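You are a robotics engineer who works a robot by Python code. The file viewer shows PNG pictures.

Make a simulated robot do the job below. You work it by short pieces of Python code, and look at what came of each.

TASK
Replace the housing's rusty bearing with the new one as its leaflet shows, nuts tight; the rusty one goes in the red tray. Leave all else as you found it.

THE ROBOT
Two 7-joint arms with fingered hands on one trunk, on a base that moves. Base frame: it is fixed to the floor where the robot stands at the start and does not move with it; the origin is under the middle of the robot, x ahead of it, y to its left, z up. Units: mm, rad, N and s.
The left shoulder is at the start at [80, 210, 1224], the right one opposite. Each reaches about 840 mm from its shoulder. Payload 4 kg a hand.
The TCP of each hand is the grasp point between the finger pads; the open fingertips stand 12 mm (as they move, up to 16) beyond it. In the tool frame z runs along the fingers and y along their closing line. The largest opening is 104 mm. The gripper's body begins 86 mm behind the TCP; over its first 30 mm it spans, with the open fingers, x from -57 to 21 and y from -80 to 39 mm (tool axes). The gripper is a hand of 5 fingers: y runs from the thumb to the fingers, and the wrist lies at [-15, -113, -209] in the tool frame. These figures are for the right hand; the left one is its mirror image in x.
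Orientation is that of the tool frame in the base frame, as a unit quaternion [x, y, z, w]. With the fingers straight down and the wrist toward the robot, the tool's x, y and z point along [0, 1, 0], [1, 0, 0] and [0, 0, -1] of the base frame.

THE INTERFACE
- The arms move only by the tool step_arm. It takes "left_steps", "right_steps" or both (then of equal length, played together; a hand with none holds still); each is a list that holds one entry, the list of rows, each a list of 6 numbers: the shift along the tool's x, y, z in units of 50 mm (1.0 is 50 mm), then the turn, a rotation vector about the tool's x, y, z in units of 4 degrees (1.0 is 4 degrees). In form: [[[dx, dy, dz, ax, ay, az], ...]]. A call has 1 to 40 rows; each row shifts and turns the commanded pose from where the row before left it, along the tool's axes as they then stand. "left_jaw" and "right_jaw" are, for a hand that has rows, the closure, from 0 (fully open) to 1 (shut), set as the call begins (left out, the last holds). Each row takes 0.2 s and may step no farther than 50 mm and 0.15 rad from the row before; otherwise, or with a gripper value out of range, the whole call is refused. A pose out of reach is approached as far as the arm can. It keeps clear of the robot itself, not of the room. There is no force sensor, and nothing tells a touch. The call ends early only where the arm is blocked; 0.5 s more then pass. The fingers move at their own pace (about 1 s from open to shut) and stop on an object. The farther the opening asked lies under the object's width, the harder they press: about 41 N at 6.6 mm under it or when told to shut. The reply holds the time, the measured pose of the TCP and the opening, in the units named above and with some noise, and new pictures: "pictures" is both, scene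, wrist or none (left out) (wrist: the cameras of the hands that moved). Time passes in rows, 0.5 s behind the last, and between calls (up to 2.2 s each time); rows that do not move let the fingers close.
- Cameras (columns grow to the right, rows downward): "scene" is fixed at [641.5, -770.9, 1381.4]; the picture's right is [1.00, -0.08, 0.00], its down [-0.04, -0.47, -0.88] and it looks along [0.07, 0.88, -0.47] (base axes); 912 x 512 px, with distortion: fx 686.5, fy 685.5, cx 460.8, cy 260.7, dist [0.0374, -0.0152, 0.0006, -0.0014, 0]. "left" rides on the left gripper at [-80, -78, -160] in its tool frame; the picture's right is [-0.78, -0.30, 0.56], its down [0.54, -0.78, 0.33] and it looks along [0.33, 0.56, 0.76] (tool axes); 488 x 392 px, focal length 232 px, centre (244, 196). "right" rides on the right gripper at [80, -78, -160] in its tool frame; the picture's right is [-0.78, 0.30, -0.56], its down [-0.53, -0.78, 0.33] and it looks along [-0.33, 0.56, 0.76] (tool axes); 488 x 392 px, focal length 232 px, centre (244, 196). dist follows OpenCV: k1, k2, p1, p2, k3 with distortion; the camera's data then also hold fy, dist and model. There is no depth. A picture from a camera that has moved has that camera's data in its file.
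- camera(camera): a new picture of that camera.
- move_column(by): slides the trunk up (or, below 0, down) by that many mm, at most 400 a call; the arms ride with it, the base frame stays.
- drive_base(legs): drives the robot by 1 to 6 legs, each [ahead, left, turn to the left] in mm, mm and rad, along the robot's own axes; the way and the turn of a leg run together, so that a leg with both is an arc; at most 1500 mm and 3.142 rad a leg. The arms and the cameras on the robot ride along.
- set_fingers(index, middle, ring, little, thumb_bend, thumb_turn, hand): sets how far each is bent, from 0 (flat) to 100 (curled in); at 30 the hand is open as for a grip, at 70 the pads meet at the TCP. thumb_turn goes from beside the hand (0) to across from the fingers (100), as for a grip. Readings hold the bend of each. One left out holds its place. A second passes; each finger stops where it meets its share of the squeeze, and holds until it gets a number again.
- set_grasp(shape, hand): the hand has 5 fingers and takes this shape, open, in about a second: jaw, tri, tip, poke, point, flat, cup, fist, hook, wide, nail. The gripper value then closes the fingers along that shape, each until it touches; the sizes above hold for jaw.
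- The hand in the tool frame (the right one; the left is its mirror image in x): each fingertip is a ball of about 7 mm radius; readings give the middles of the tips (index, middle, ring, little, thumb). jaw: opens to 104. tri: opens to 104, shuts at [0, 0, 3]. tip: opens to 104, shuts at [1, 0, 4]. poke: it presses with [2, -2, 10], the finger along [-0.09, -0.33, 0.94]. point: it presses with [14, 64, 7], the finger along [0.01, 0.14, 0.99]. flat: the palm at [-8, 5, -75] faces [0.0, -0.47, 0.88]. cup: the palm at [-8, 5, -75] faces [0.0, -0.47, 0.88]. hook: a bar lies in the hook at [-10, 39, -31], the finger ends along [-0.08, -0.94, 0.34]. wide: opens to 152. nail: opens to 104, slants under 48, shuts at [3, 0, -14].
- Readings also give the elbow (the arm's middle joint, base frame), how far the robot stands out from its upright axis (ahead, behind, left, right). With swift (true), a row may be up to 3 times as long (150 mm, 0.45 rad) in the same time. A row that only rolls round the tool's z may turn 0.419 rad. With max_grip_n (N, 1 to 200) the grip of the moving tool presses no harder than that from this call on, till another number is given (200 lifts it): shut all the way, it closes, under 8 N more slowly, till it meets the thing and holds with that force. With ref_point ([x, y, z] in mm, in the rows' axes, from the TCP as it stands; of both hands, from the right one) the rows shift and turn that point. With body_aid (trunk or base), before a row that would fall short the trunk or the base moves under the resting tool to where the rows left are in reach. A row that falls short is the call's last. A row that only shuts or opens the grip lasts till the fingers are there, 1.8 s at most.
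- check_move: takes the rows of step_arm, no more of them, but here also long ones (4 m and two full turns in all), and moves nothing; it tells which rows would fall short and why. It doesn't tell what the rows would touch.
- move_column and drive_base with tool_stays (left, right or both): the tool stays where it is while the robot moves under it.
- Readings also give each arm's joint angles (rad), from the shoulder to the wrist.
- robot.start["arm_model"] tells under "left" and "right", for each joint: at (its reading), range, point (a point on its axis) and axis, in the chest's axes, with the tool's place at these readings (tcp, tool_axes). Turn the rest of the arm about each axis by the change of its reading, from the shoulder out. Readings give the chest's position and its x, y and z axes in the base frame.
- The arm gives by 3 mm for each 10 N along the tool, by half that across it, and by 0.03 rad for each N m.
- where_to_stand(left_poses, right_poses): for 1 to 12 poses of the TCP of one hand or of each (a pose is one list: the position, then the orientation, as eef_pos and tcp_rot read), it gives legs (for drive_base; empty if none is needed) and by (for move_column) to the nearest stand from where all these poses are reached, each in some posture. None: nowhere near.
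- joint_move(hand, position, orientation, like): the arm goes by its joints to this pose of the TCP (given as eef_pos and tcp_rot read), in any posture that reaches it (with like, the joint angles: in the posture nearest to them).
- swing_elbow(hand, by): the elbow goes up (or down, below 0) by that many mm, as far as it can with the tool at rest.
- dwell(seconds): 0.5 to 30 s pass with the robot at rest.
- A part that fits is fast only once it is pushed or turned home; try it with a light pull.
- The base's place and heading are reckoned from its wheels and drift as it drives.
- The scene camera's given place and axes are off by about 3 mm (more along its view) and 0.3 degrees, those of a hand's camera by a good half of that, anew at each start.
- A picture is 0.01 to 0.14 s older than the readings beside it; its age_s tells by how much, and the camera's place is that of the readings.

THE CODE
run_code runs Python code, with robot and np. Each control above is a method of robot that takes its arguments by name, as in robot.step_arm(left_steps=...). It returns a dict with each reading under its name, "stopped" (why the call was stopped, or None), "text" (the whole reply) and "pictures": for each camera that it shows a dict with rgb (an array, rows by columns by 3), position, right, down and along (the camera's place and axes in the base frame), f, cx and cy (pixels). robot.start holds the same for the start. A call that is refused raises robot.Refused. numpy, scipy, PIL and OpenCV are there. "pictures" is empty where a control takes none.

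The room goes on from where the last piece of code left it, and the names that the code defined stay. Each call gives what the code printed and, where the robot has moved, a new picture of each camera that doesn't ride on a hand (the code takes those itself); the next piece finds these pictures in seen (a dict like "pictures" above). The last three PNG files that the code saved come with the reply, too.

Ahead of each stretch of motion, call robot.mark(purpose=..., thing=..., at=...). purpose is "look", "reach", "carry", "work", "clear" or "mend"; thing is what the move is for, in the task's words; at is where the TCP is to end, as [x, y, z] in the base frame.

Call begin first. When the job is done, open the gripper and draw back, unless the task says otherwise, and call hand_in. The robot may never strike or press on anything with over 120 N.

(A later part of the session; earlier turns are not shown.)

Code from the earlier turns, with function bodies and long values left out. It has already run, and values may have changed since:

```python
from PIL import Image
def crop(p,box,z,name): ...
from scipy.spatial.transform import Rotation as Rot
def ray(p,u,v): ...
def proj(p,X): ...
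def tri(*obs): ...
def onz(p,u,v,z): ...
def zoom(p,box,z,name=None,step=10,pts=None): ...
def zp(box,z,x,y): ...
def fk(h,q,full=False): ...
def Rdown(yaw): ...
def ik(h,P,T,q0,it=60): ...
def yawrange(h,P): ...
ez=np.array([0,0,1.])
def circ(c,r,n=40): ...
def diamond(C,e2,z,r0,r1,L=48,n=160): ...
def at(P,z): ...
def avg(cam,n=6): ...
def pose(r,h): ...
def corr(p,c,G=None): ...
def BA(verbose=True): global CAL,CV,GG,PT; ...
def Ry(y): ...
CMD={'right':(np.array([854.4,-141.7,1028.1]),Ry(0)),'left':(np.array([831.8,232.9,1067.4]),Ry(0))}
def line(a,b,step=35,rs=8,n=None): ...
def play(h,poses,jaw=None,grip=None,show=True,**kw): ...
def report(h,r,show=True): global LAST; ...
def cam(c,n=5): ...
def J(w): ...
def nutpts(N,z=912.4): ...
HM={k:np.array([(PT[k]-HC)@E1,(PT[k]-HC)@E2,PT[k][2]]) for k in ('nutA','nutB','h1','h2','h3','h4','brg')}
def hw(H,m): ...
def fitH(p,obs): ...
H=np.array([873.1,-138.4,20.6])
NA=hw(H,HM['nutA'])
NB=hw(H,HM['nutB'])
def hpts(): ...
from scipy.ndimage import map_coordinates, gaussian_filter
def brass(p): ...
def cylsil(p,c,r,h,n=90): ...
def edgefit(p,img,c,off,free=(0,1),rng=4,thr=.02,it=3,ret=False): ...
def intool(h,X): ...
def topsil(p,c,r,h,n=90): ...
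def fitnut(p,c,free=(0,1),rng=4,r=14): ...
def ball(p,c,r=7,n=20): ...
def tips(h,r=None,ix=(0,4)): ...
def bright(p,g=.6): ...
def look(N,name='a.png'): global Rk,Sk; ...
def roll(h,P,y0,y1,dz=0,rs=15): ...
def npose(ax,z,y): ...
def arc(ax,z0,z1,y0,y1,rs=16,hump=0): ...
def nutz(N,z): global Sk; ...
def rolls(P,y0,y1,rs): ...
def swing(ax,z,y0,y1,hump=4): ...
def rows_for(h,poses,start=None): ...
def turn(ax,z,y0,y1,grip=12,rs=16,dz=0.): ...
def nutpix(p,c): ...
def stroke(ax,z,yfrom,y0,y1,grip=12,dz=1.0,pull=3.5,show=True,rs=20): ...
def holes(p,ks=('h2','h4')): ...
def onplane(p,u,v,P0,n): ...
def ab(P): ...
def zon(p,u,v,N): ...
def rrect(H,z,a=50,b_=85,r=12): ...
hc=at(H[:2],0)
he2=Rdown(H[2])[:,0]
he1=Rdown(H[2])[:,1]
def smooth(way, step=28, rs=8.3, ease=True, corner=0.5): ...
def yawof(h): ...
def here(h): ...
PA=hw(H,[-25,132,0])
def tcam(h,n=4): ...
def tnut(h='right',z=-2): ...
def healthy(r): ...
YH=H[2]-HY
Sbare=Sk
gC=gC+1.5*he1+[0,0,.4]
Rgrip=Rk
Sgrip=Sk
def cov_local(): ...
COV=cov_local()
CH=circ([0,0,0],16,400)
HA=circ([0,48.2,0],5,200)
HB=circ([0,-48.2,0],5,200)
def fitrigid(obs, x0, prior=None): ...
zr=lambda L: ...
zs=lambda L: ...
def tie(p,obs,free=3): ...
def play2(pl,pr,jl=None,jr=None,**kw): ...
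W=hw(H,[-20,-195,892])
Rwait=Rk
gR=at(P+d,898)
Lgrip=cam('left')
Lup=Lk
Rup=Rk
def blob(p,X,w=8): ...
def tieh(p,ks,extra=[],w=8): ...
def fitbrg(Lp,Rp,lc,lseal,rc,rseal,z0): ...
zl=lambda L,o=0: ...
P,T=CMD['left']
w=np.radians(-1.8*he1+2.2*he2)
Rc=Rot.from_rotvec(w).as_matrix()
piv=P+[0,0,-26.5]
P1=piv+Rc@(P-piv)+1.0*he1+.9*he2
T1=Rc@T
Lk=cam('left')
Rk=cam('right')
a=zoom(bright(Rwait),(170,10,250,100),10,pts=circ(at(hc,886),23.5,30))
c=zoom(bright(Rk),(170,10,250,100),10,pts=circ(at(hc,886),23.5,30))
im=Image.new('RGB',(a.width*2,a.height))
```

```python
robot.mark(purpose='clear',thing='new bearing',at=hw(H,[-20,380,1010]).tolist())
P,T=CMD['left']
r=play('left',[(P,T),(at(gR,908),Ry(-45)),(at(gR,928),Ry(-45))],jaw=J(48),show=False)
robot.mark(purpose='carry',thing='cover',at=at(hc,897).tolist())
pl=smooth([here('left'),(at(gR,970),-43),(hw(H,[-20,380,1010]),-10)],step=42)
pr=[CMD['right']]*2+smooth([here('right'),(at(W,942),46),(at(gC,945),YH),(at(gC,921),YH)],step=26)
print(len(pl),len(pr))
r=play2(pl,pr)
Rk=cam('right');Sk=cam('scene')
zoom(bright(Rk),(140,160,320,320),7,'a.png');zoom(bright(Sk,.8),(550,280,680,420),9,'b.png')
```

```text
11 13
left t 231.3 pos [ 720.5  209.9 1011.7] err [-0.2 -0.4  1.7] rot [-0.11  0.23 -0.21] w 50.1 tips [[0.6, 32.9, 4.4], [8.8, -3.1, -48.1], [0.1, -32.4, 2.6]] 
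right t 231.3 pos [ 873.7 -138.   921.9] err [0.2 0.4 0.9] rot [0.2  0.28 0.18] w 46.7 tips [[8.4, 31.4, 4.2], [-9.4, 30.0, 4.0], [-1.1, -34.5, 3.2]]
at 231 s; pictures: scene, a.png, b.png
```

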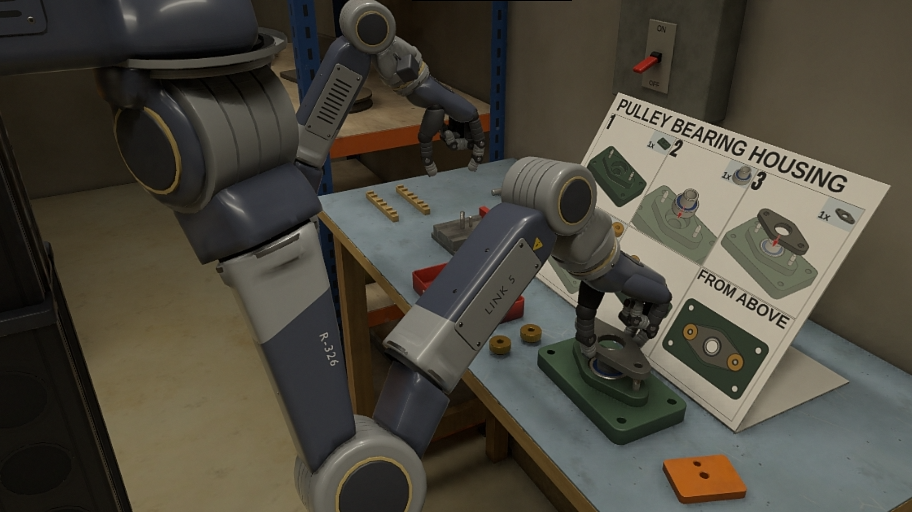

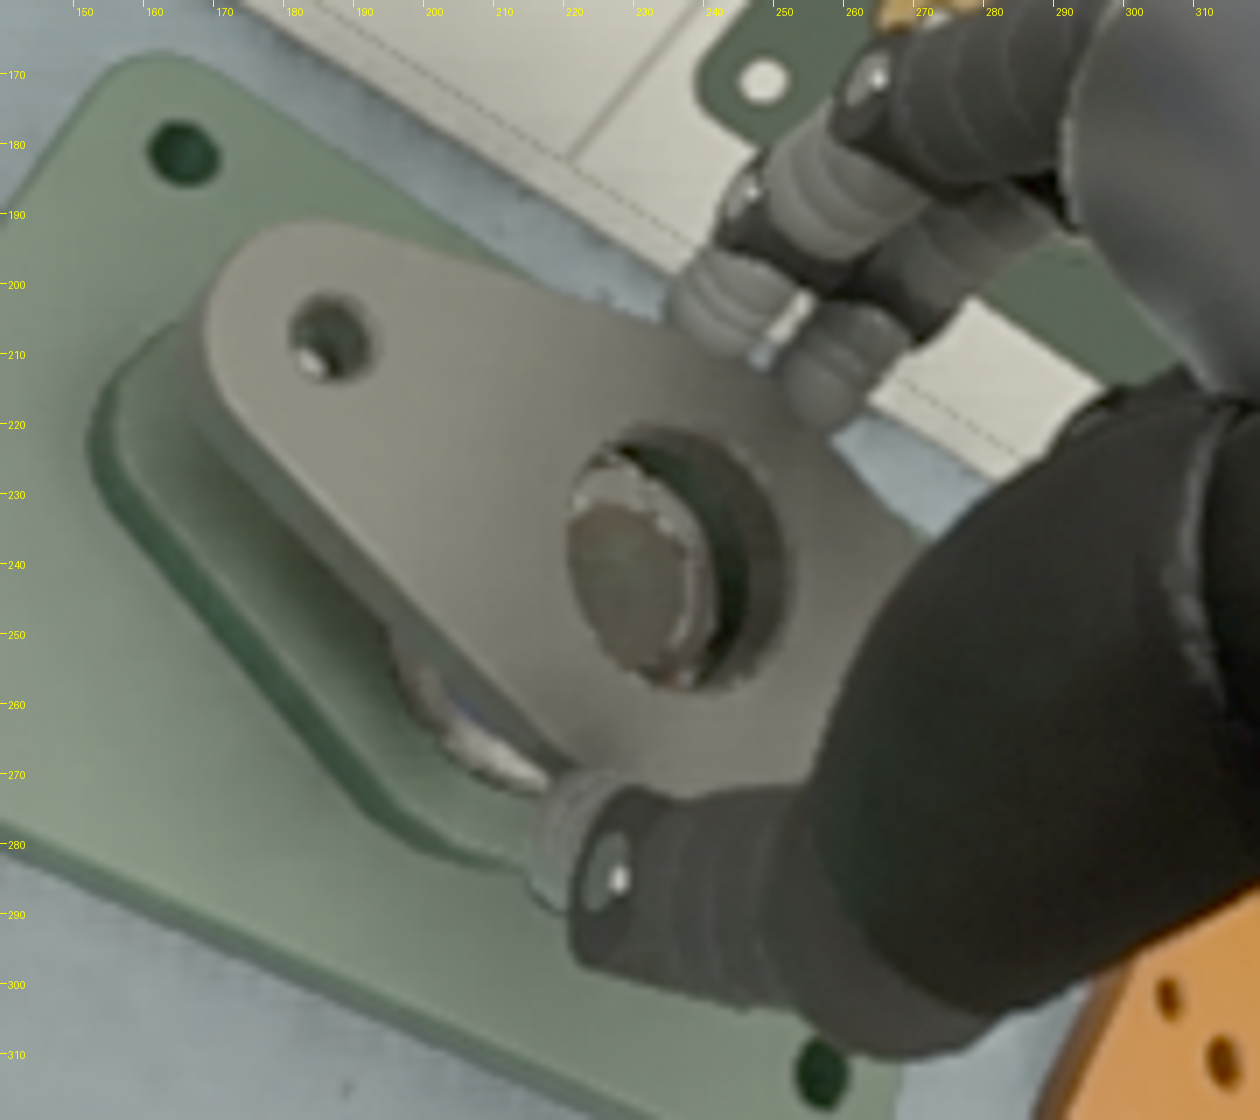

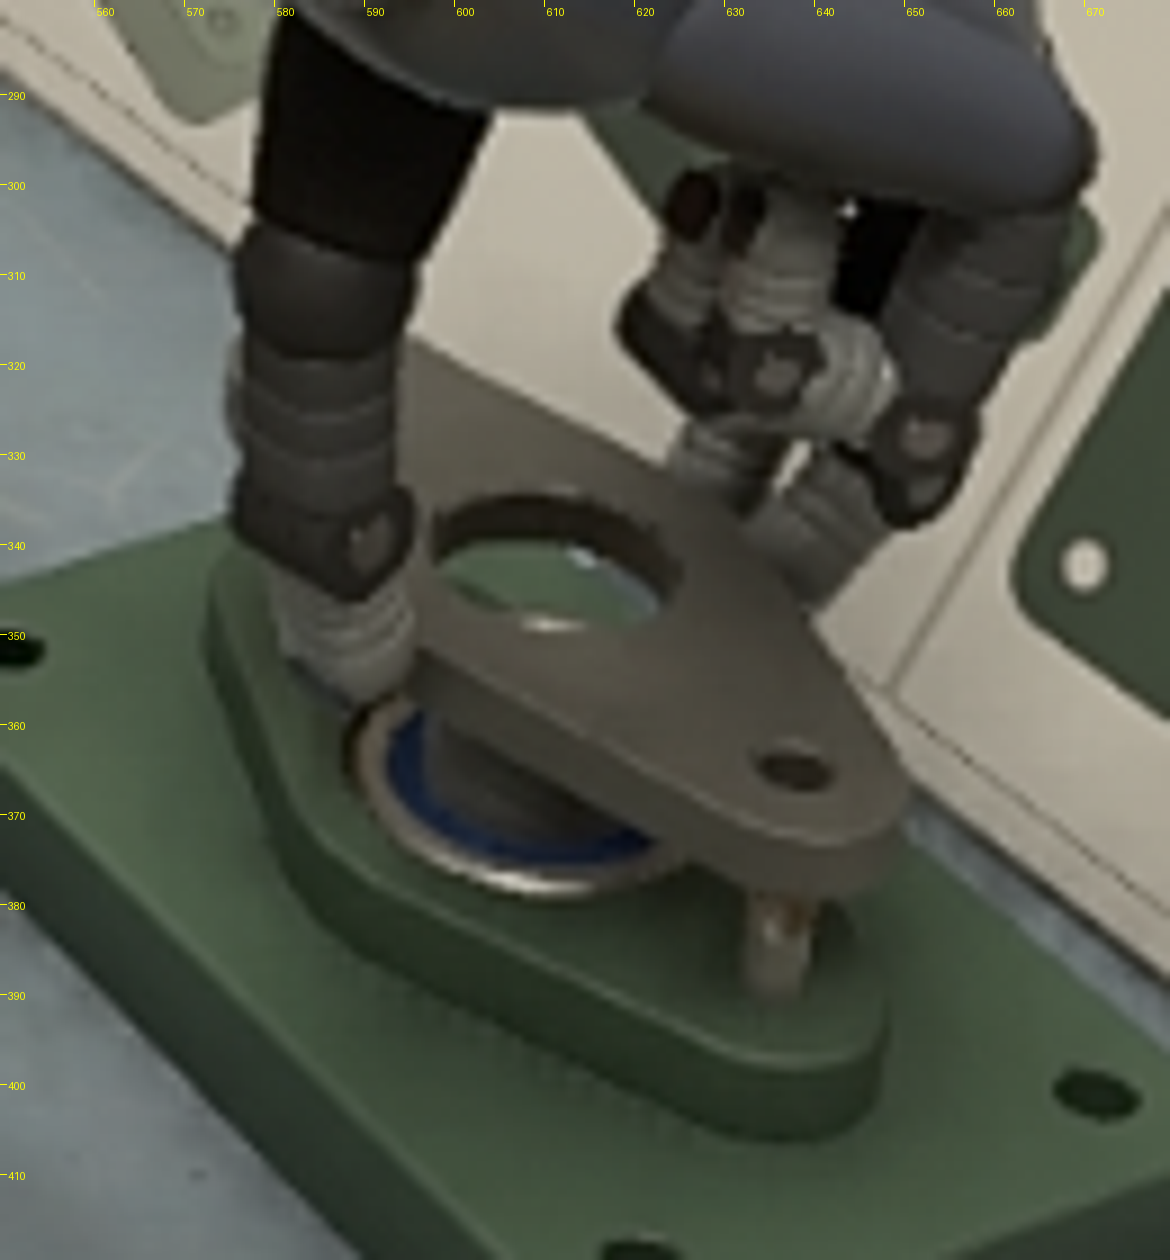

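```python
print(holes(Sk,('h1','h2','h4')))
Rt=tie(Rk,[(hw(H,HM['h3']),zr([(184,153)])[0]),(hw(H,HM['h2']),zr([(822,1076)])[0]),(PT['d2'],zr([(763,81)])[0])])
obs=[(Rt,np.array([[0,48.2,0]]),zr([(331,338)])),(Rt,CH,zr([(568,525),(660,426),(796,585),(705,693),(601,650),(761,471)])),(Rt,COV,zr([(450,251),(600,303),(320,219),(204,322),(350,527),(480,666),(700,798),(880,494)])),
 (Sk,np.array([[0,-48.2,0]]),zs([(794,771)])),(Sk,CH,zs([(432,548),(555,494),(682,575),(555,631)])),(Sk,COV,zs([(470,368),(620,444),(860,690),(910,795),(825,844),(600,748),(480,679)]))]
x,rms,tf=fitrigid(obs,np.r_[at(hc,920),0,0,0]);print(ab(x[:3]),x[3:].round(1),rms)
print('hole bottoms',[ab(q) for q in tf(x,np.array([[0,48.2,-10],[0,0,-10],[0,-48.2,-10]]))])
xc=x
```

```text
{'h1': array([0.2, 0.1]), 'h2': array([0. , 0.2]), 'h4': array([ 0.2, -0.1])}
tie [ 1.1  1.3 -1. ] 0.4
[  0.8   0.8 919.2] [1.5 1.2 0.1] 0.6702655034821033
hole bottoms [array([  0.6,  49.2, 910.5]), array([  0.6,   1.1, 909.3]), array([  0.7, -47.1, 908. ])]
at 231 s; pictures: none, as the robot has not moved
```

```python
robot.mark(purpose='work',thing='cover',at=at(hc,897).tolist())
P,T=CMD['right'];Rc=Rot.from_rotvec(np.radians(-1.2*he1-.8*he2)).as_matrix();piv=P+[0,0,-7]
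P1=piv+Rc@(P-piv)-.5*he1-.8*he2;T1=Rc@T
r=play('right',[(P1,T1)]+[(P1-[0,0,z],T1) for z in (1.5,3.5,5.5,8,10.5)])
Rk=cam('right');Sk=cam('scene')
zoom(bright(Rk),(140,160,320,320),7,'a.png');zoom(bright(Sk,.8),(550,280,680,420),9,'b.png')
```

```text
right t 232.8 pos [ 873.9 -140.2  912.9] err [ 0.7 -1.   2.4] rot [-0.2   0.08  0.33] w 46.8 tips [[8.4, 31.4, 4.2], [-8.1, 30.3, 3.6], [1.1, -33.2, 4.3]]
at 233 s; pictures: scene, a.png, b.png
```

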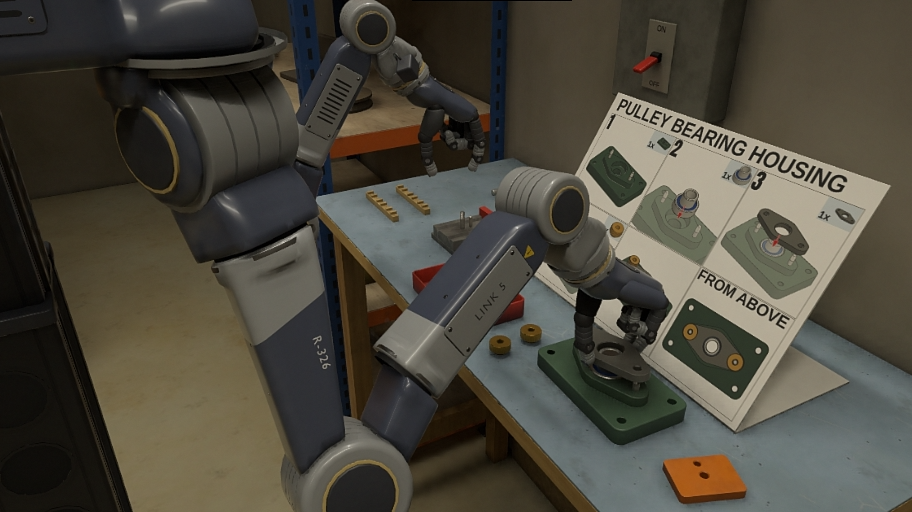

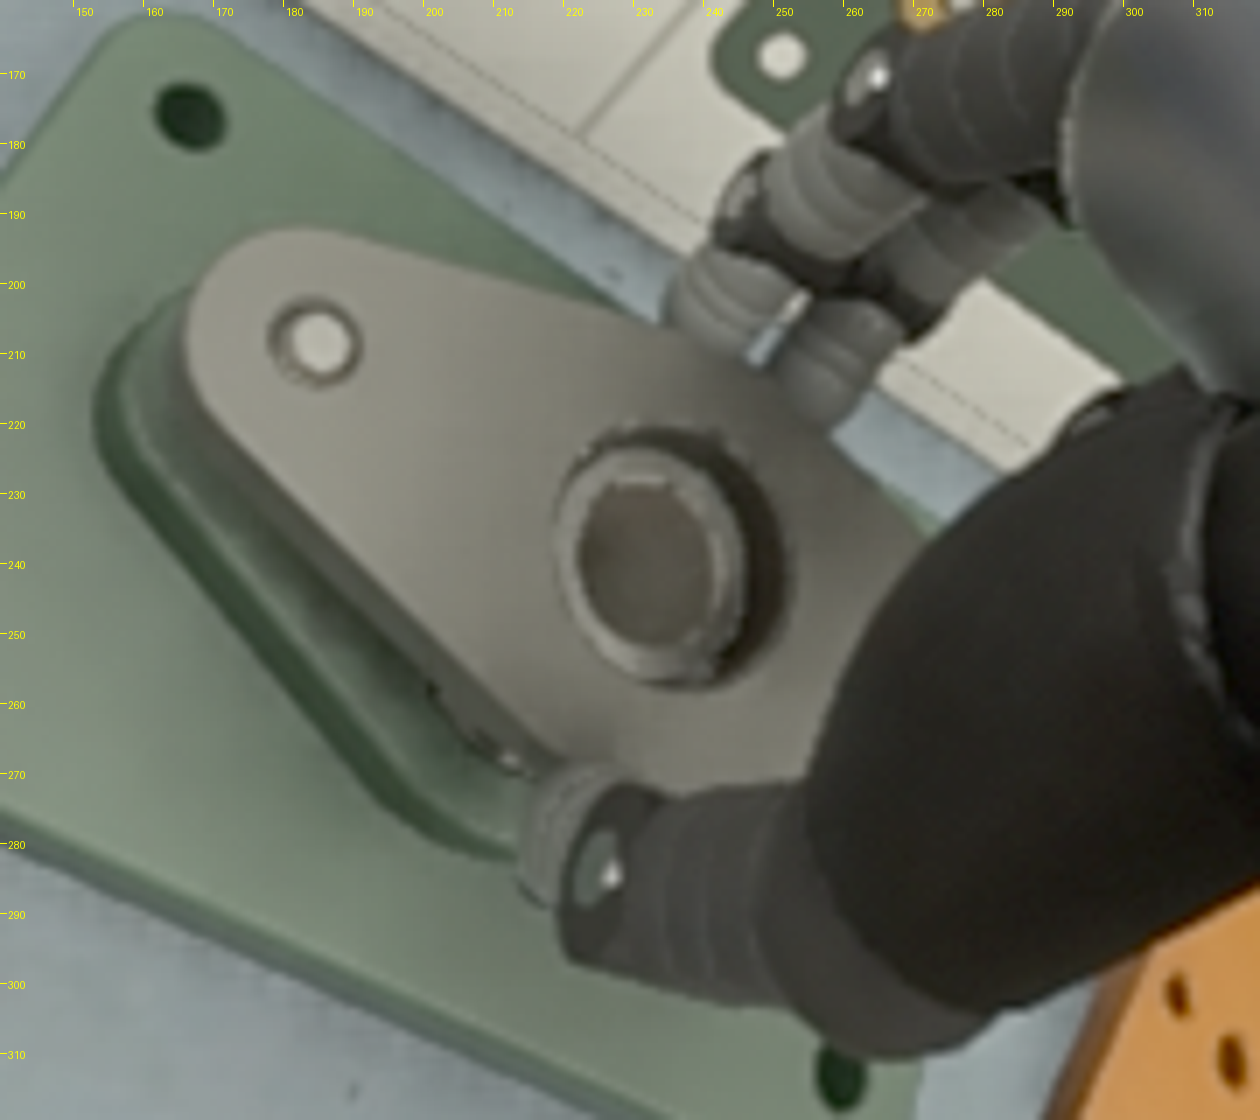

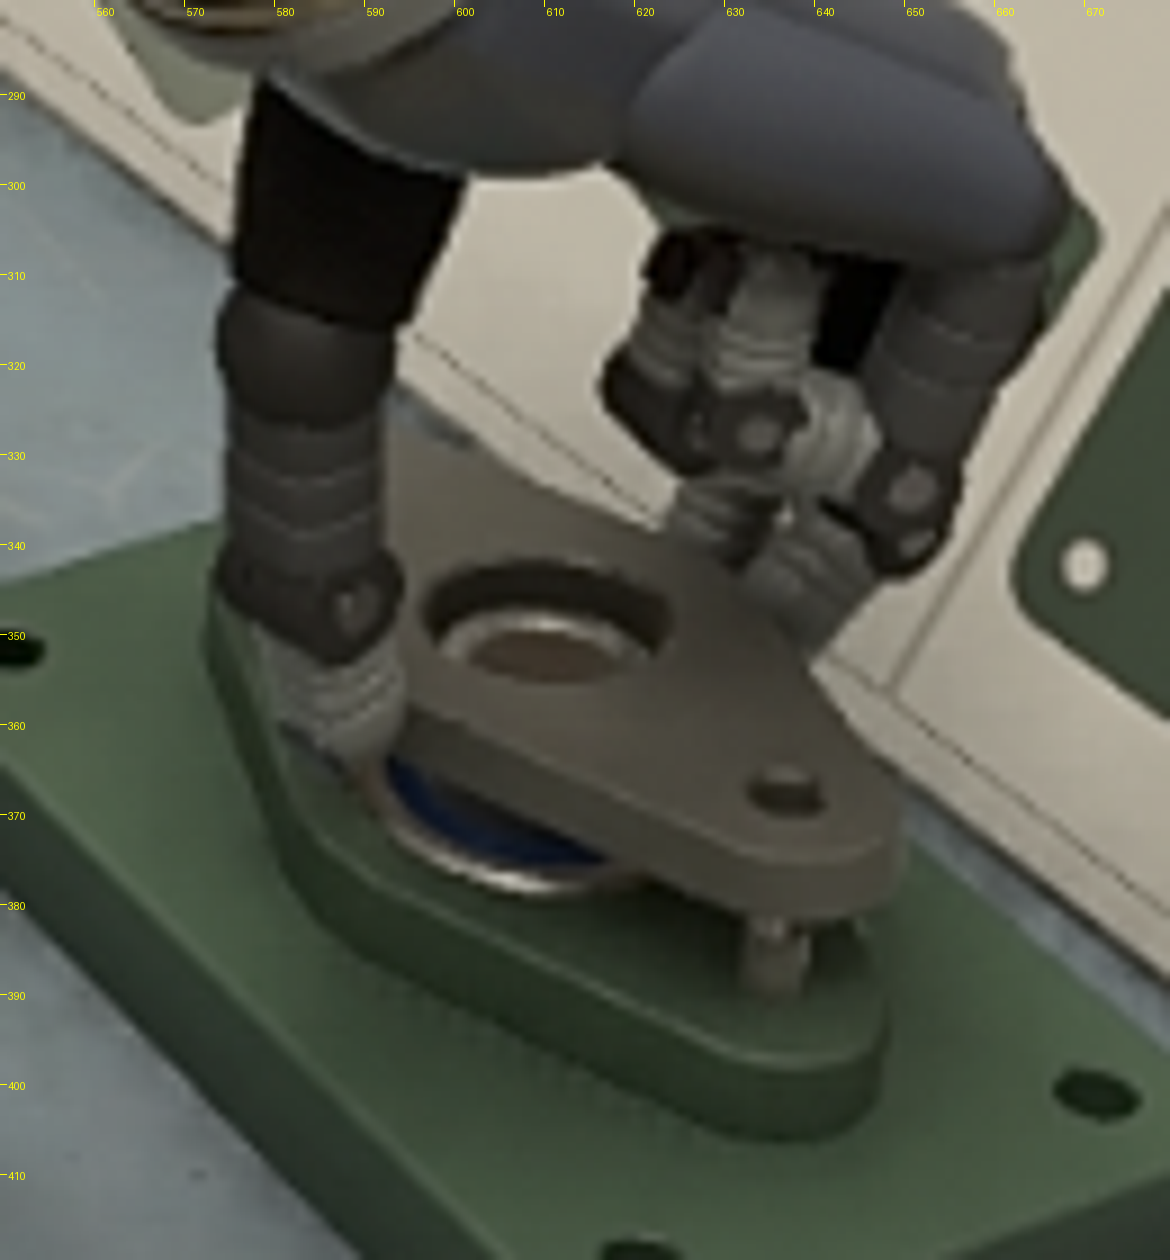

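```python
Rt=tie(Rk,[(hw(H,HM['h3']),zr([(190,118)])[0]),(hw(H,HM['h2']),zr([(841,1078)])[0]),(PT['d2'],zr([(782,56)])[0])])
obs=[(Rt,np.array([[0,48.2,0]]),zr([(315,342)])),(Rt,CH,zr([(556,520),(655,427),(795,585),(700,694),(590,648),(757,470)])),(Rt,COV,zr([(450,259),(600,305),(305,226),(186,328),(350,545),(480,676),(700,799),(880,488)])),
 (Sk,np.array([[0,-48.2,0]]),zs([(786,790)])),(Sk,CH,zs([(421,615),(545,558),(672,625),(550,687)])),(Sk,COV,zs([(480,455),(620,516),(860,727),(903,812),(815,865),(600,787),(480,733)]))]
x,rms,tf=fitrigid(obs,np.r_[at(hc,912),0,0,0]);print(ab(x[:3]),x[3:].round(1),rms)
print('hole bottoms',[ab(q) for q in tf(x,np.array([[0,48.2,-10],[0,0,-10],[0,-48.2,-10]]))])
print('hole tops',[ab(q) for q in tf(x,np.array([[0,48.2,0],[0,0,0],[0,-48.2,0]]))])
pts2=tf(x,np.vstack([COV[::20],CH[::20],HA[::20],HB[::20],COV[::20]-[0,0,10]]))
st=np.vstack([circ(at(N,z),r_,12) for N in (NA,NB) for z,r_ in ((907,3.2),(886,4))])
zoom(bright(Rt),(140,160,320,320),7,'a.png',pts=np.vstack([pts2,st]));zoom(bright(Sk,.8),(590,335,660,405),16,'b.png',pts=np.vstack([pts2,st]));zoom(bright(Sbare,.8),(615,360,660,405),16,'c.png',pts=st)
```

```text
tie [ 1.3  0.  -0.8] 0.3
[  0.4   0.7 910.4] [-4.3  0.6 -0.5] 0.6995206687382006
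hole bottoms [array([  0.6,  48. , 896.8]), array([  0.3,  -0.1, 900.4]), array([ -0.1, -48.1, 904. ])]
hole tops [array([  0.7,  48.7, 906.8]), array([  0.4,   0.7, 910.4]), array([  0. , -47.4, 914. ])]
at 233 s; pictures: a.png, b.png, c.png
```

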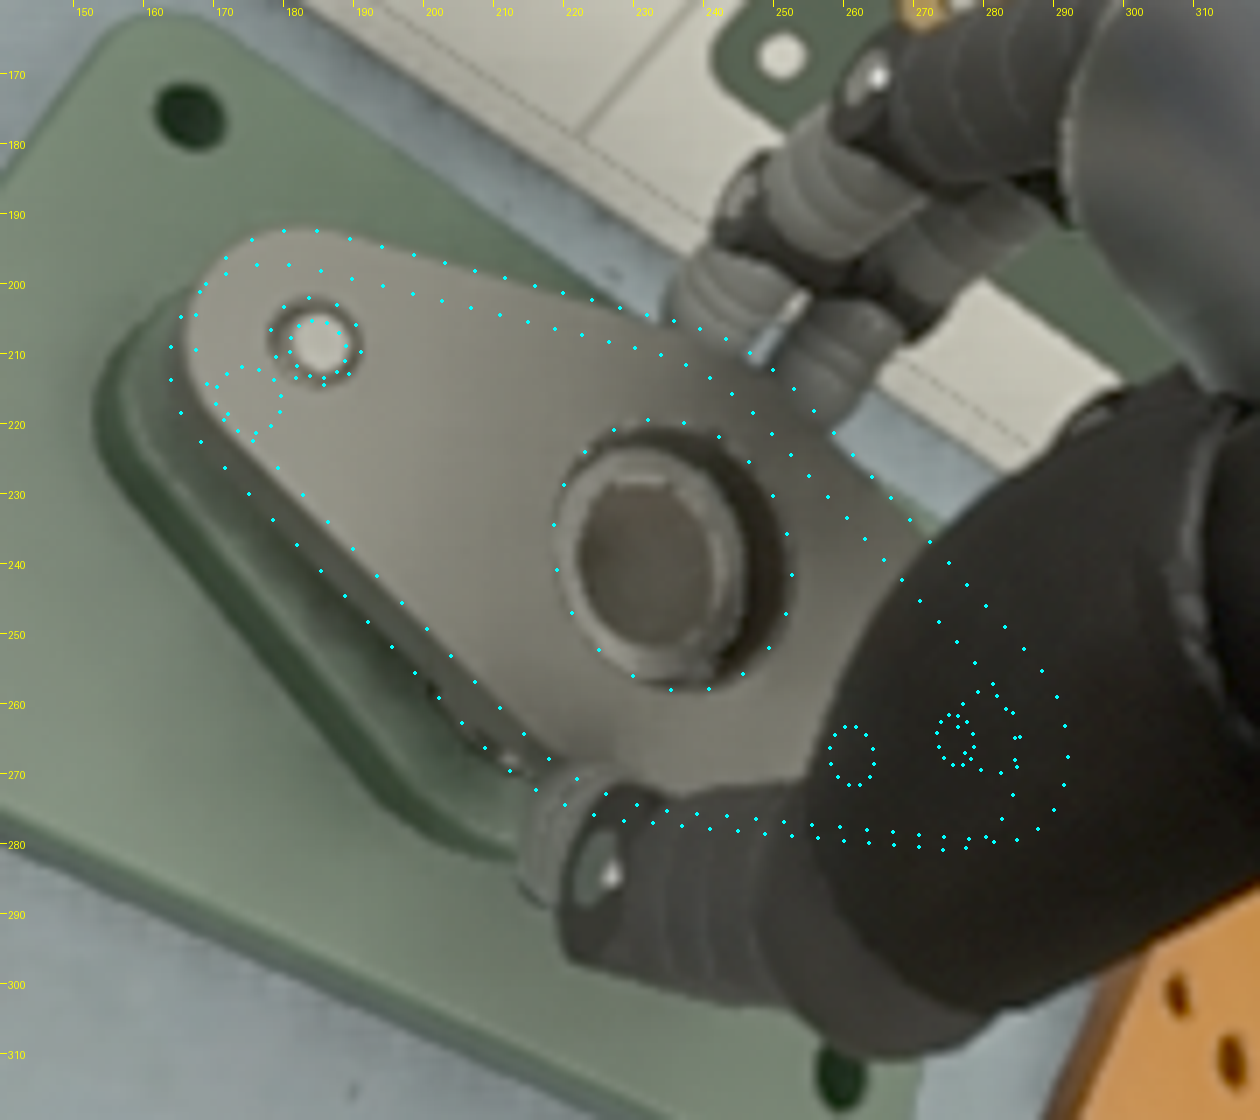

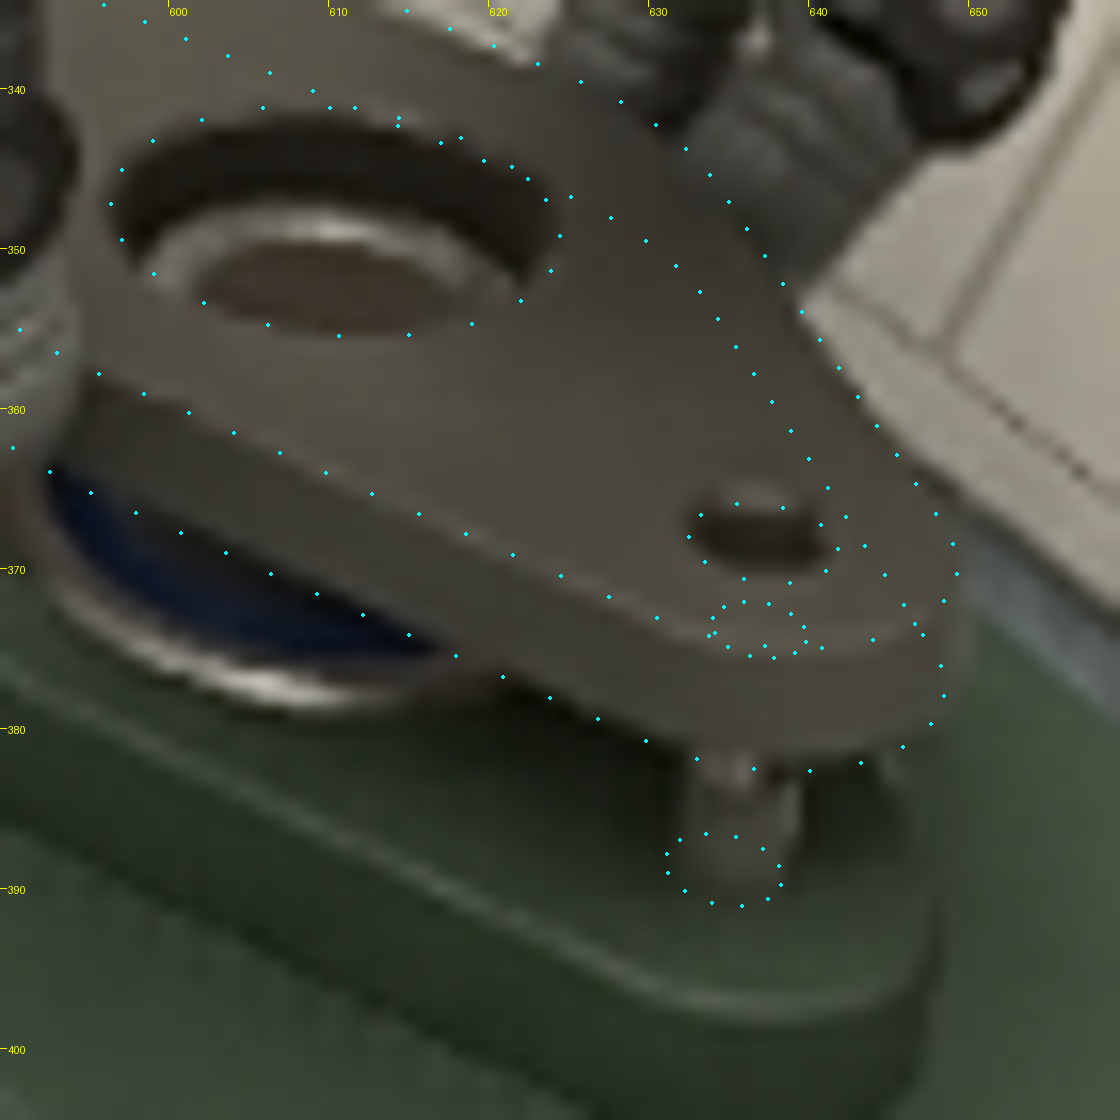

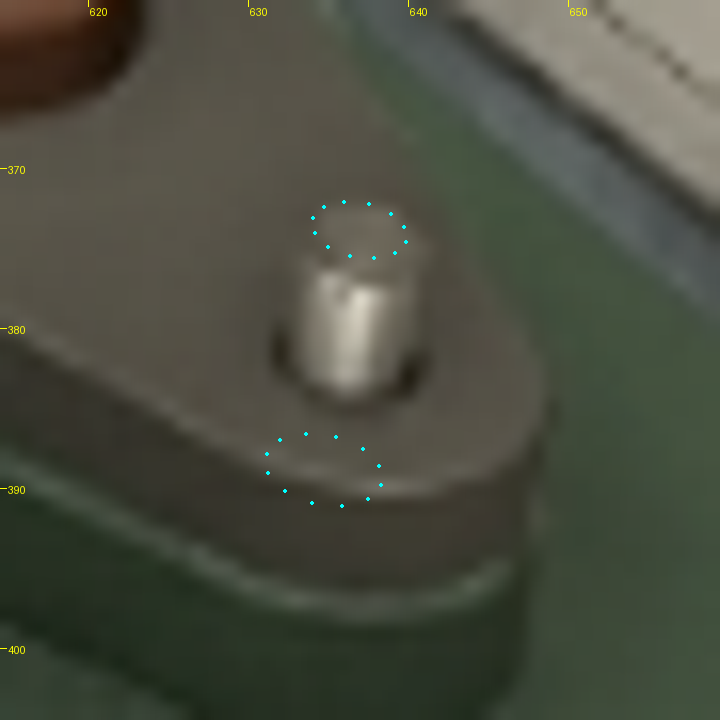

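```python
robot.mark(purpose='mend',thing='cover',at=at(hc,897).tolist())
P,T=CMD['right']
def rotabout(pz,w,piv):
    R_=Rot.from_rotvec(np.radians(w)).as_matrix();return (piv+R_@(pz[0]-piv),R_@pz[1])
p1=rotabout((P,T),2.2*he1,P+[0,0,-7]);p1=(p1[0]+[0,0,2.5],p1[1])
p2=rotabout(p1,2.0*he1,p1[0]+[0,0,-7]);p2=rotabout((p2[0]+[0,0,1],p2[1]),.9*ez,at(NA,905))
r=play('right',[p1,p2,(p2[0]-[0,0,2],p2[1]),(p2[0]-[0,0,4.5],p2[1]),(p2[0]-[0,0,7],p2[1])])
Rk=cam('right');Sk=cam('scene')
zoom(bright(Rk),(140,160,320,320),7,'a.png');zoom(bright(Sk,.8),(550,280,680,420),9,'b.png')
```

```text
right t 234.0 pos [ 874.8 -139.6  907.7] err [ 0.7 -0.2  0.7] rot [ 0.16  0.35 -0.11] w 46.8 tips [[8.4, 31.4, 4.2], [-8.1, 30.3, 3.6], [0.0, -34.5, 2.8]]
at 234 s; pictures: scene, a.png, b.png
```

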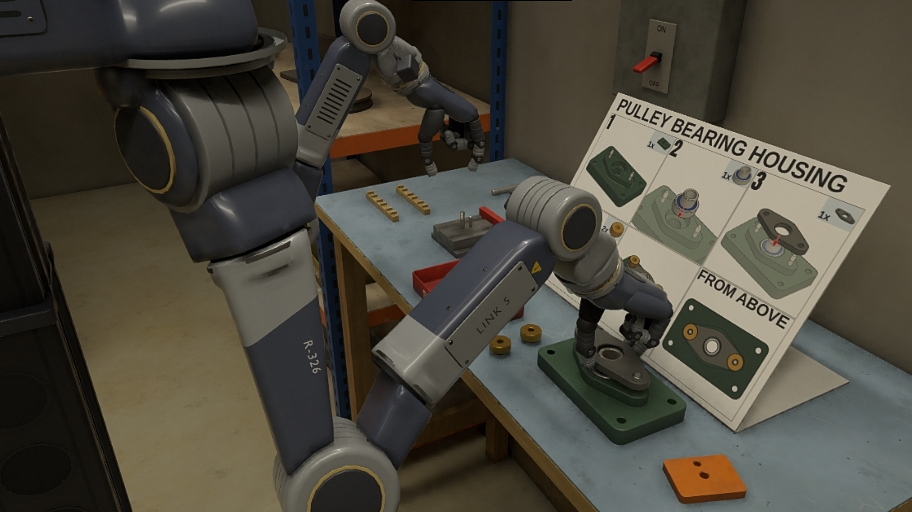

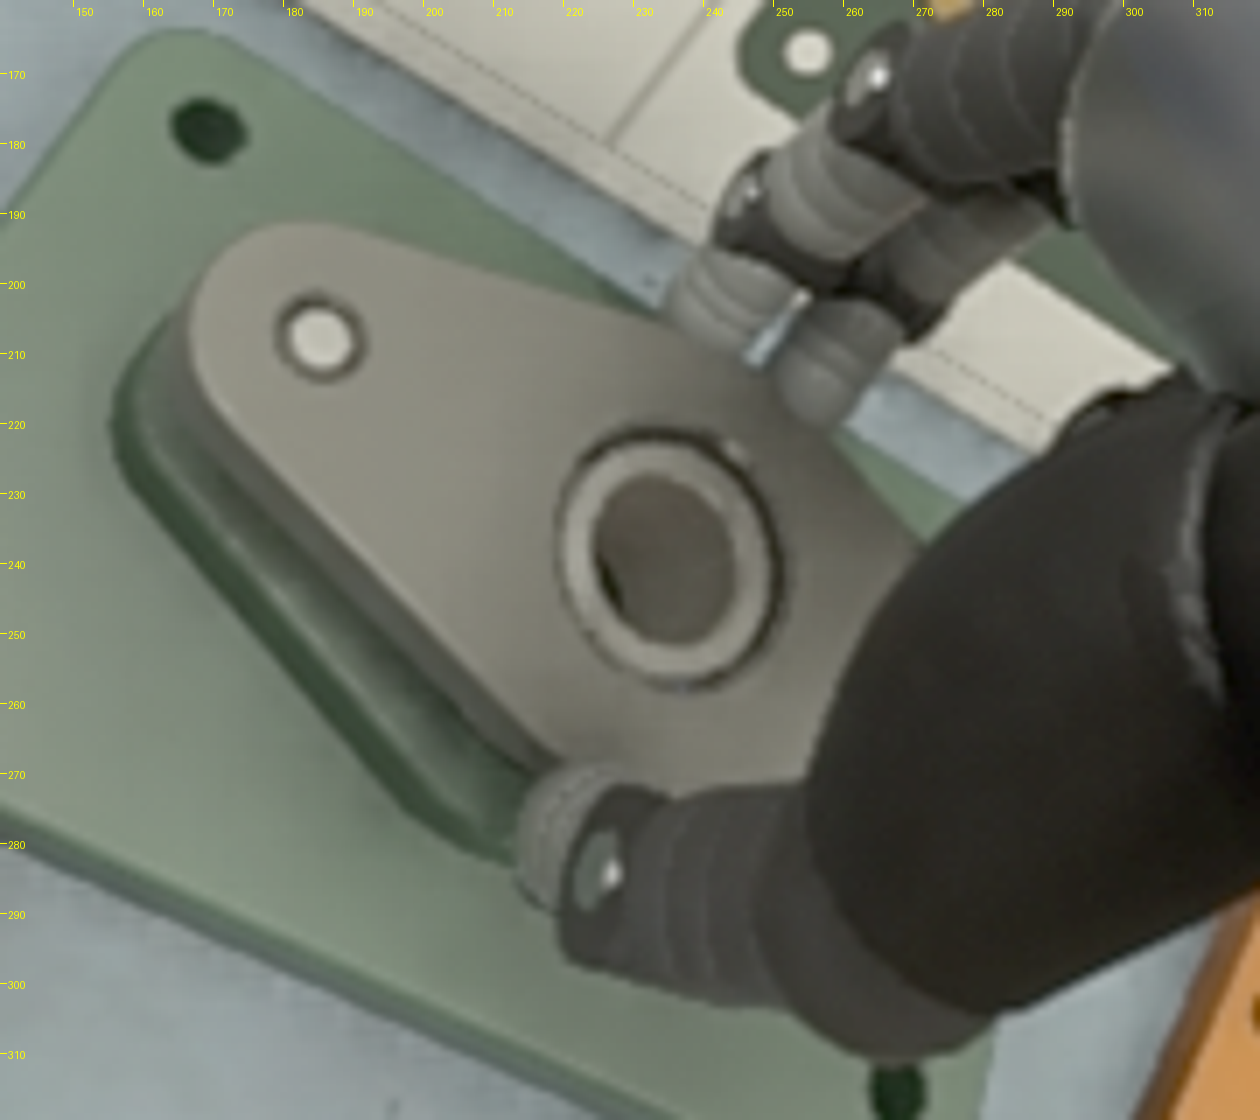

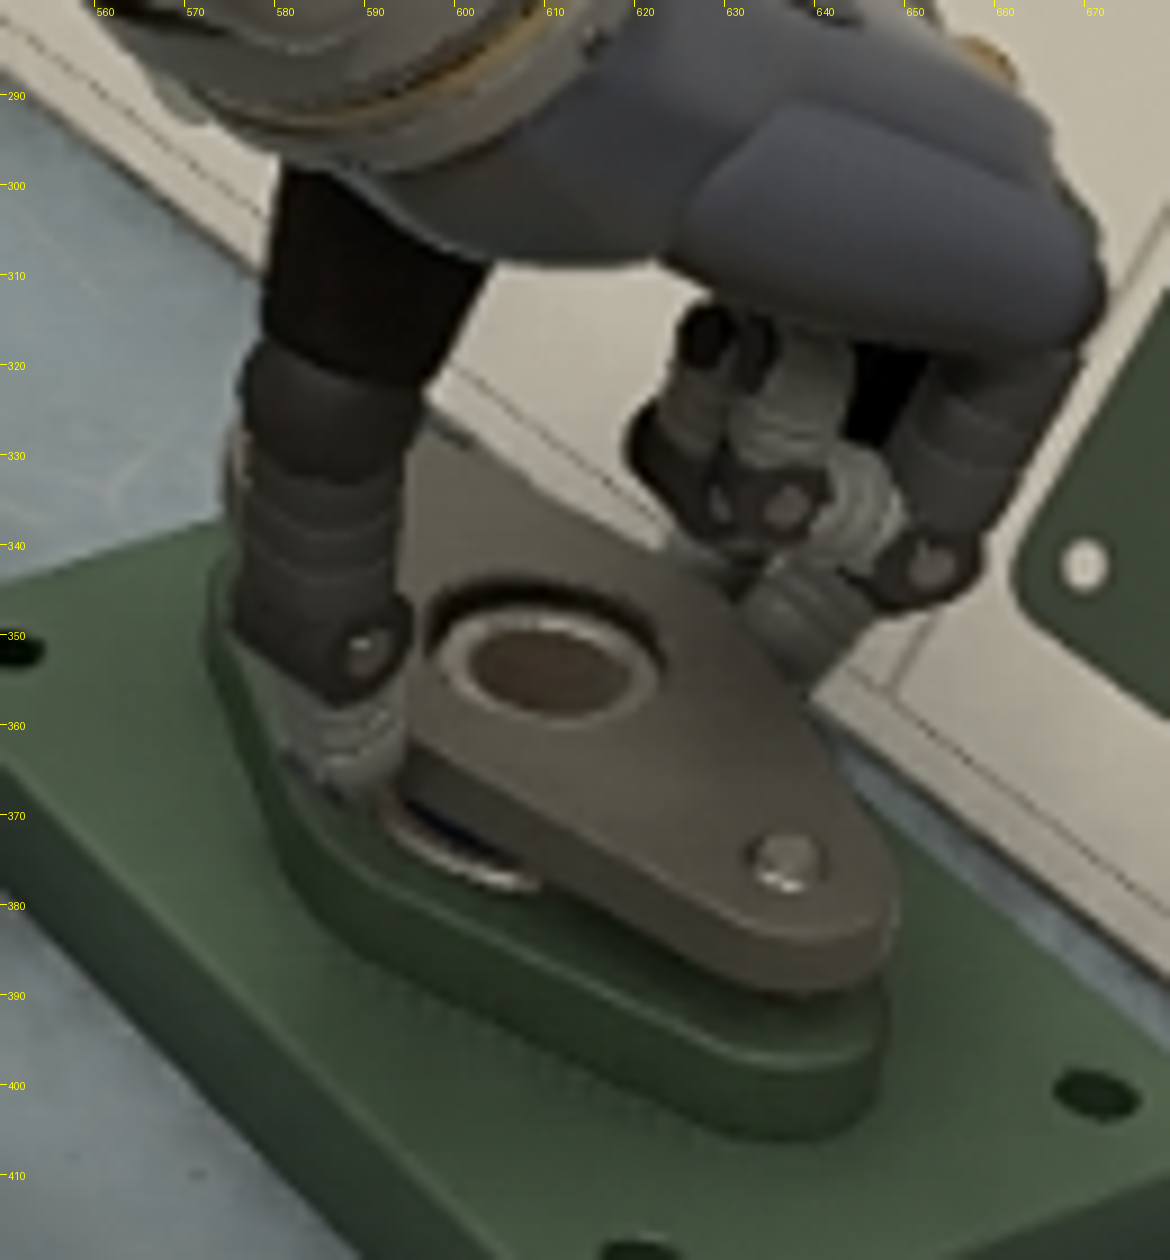

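```python
robot.mark(purpose='work',thing='cover',at=at(hc,897).tolist())
p=CMD['right'];ps=[]
for dz,a in ((2.5,-.6),(3,-.6),(3,-.3),(2.5,0)):
    p=rotabout((p[0]-[0,0,dz],p[1]),a*he1,p[0]-[0,0,dz+7]);ps.append(p)
r=play('right',ps)
Rk=cam('right');Sk=cam('scene')
def pair(p,q,box,z,name,g=.8,pts=None):
    a=zoom(bright(p,g),box,z,pts=pts);c=zoom(bright(q,g),box,z,pts=pts);im=Image.new('RGB',(a.width*2,a.height));im.paste(a,(0,0));im.paste(c,(a.width,0));im.save(name)
pair(Sgrip,Sk,(565,315,665,415),8,'a.png');pair(Rgrip,Rk,(150,170,290,300),6,'b.png',.6)
```

```text
right t 235.3 pos [ 875.1 -138.5  897.7] err [1.1 0.7 1.7] rot [ 0.2   0.28 -0.19] w 47.1 tips [[8.4, 31.4, 4.2], [-8.1, 30.3, 3.6], [0.0, -34.5, 2.8]]
at 235 s; pictures: scene, a.png, b.png
```

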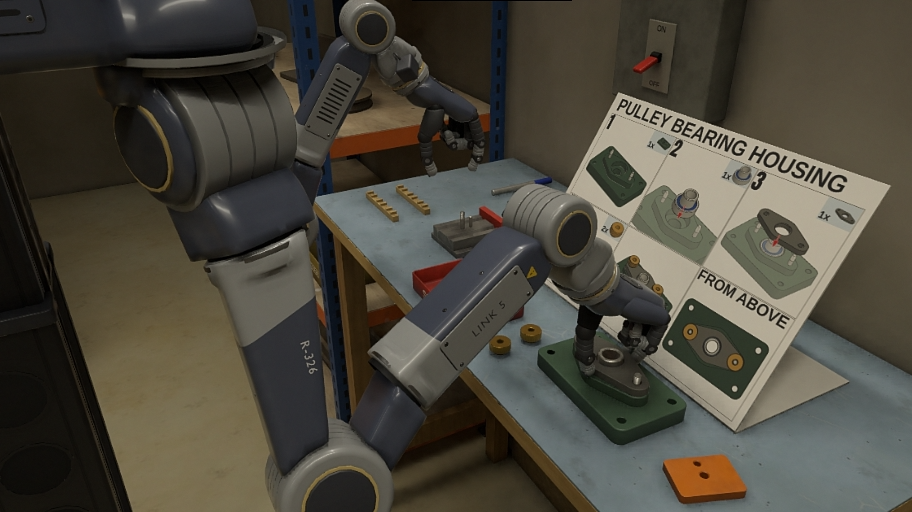

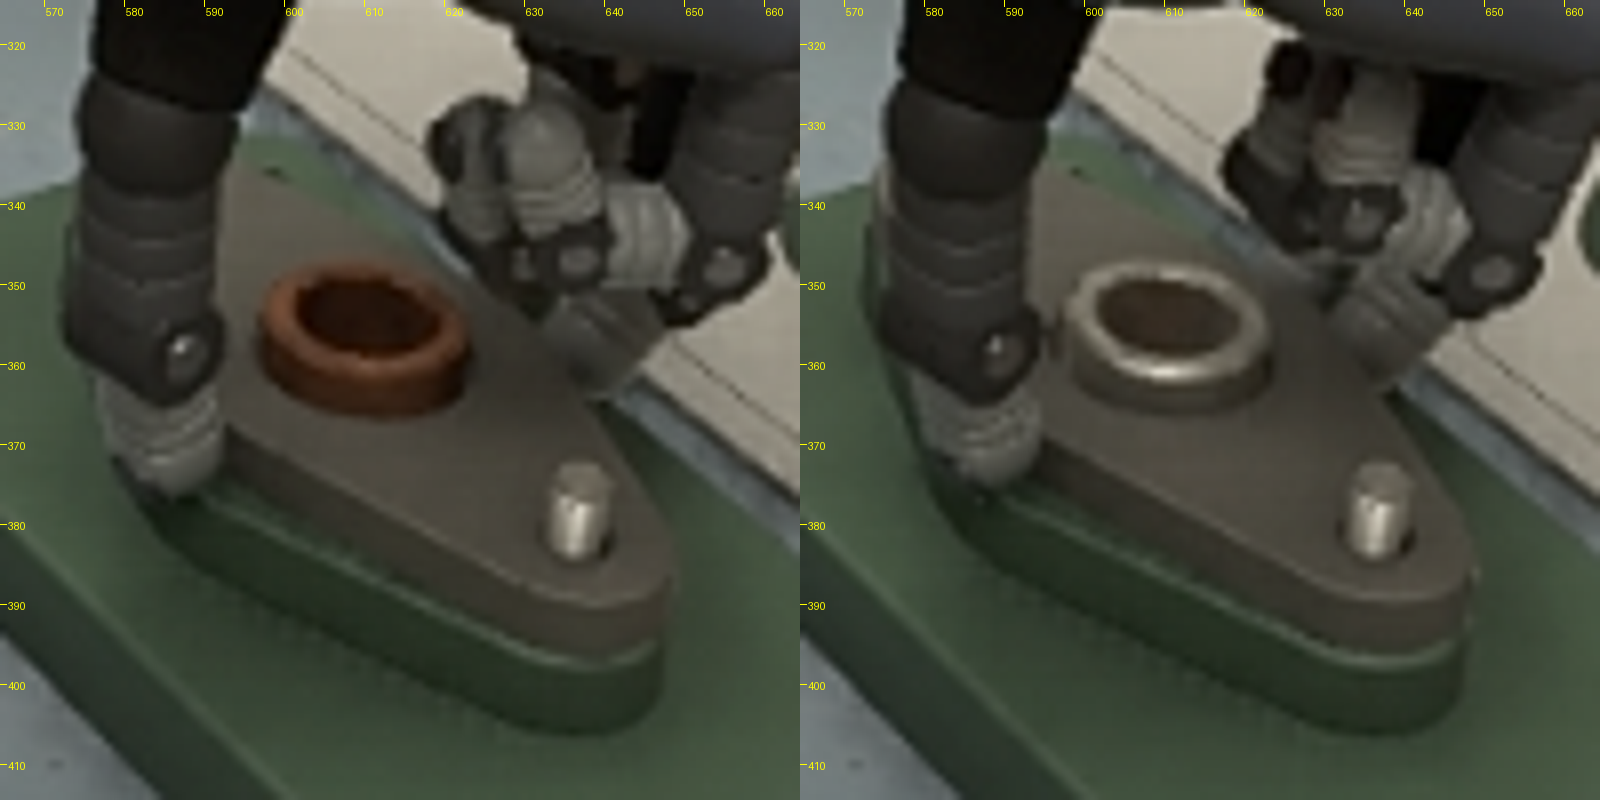

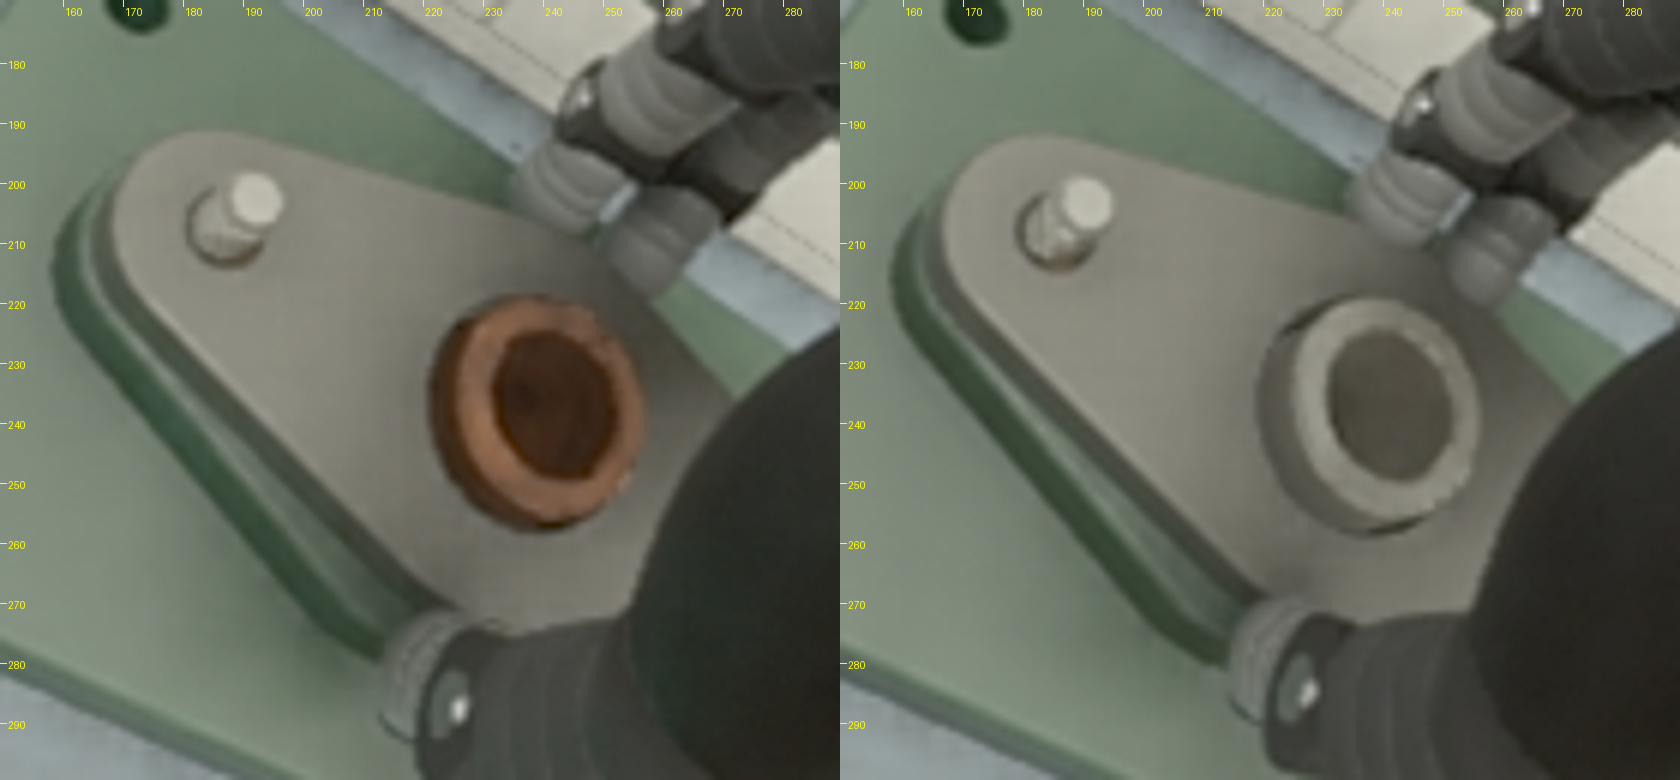

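```python
robot.mark(purpose='clear',thing='cover',at=at(hc,930).tolist())
P,T=CMD['right']
r=play('right',[(P,T),(P+[0,0,10],Ry(YH))],jaw=J(76),show=False)
robot.mark(purpose='reach',thing='left nut',at=at(PA,865).tolist())
r=play('right',smooth([here('right'),(at(gC,940),YH+5),(at(PA,935),40),(at(PA,915),45)],step=28),show=False)
r=robot.set_grasp(shape='tip',hand='right')
r=play('right',smooth([here('right'),(at(PA,888),45)],step=10),jaw=J(48))
def tnut(h='right',z=-2,c0=(1,-1),rng=6):
    global Rt
    Rt=tcam(h,3);f=gaussian_filter(Rt['rgb'].astype(float),(.4,.4,0));img=(f[...,0]-f[...,2])/(f.sum(2)+250)*2
    c=np.array([c0[0],c0[1],z],float);off=cylsil(Rt,c,14,-10.5);o=edgefit(Rt,img,c,off,(0,1),rng,it=4)
    zoom(bright(Rt),(170,170,310,300),7,'t.png',pts=o[0]+off[::3]);return o
t=tnut(z=889.5-866.5);print(t)
Sk=cam('scene');pair(Sbare,Sk,(565,315,665,415),8,'a.png')
```

```text
right t 241.4 pos [804.2 -25.2 889.8] err [ 0.9 -1.6  1.8] rot [-0.04 -0.22  0.07] w 44.7 tips [[0.0, 27.0, 3.3], [-9.5, -3.6, -48.2], [0.7, -28.7, 3.0]] 
(array([ 2.56, -1.72, 23.  ]), 83, 92, np.float64(-0.64))
at 241 s; pictures: scene, t.png, a.png
```

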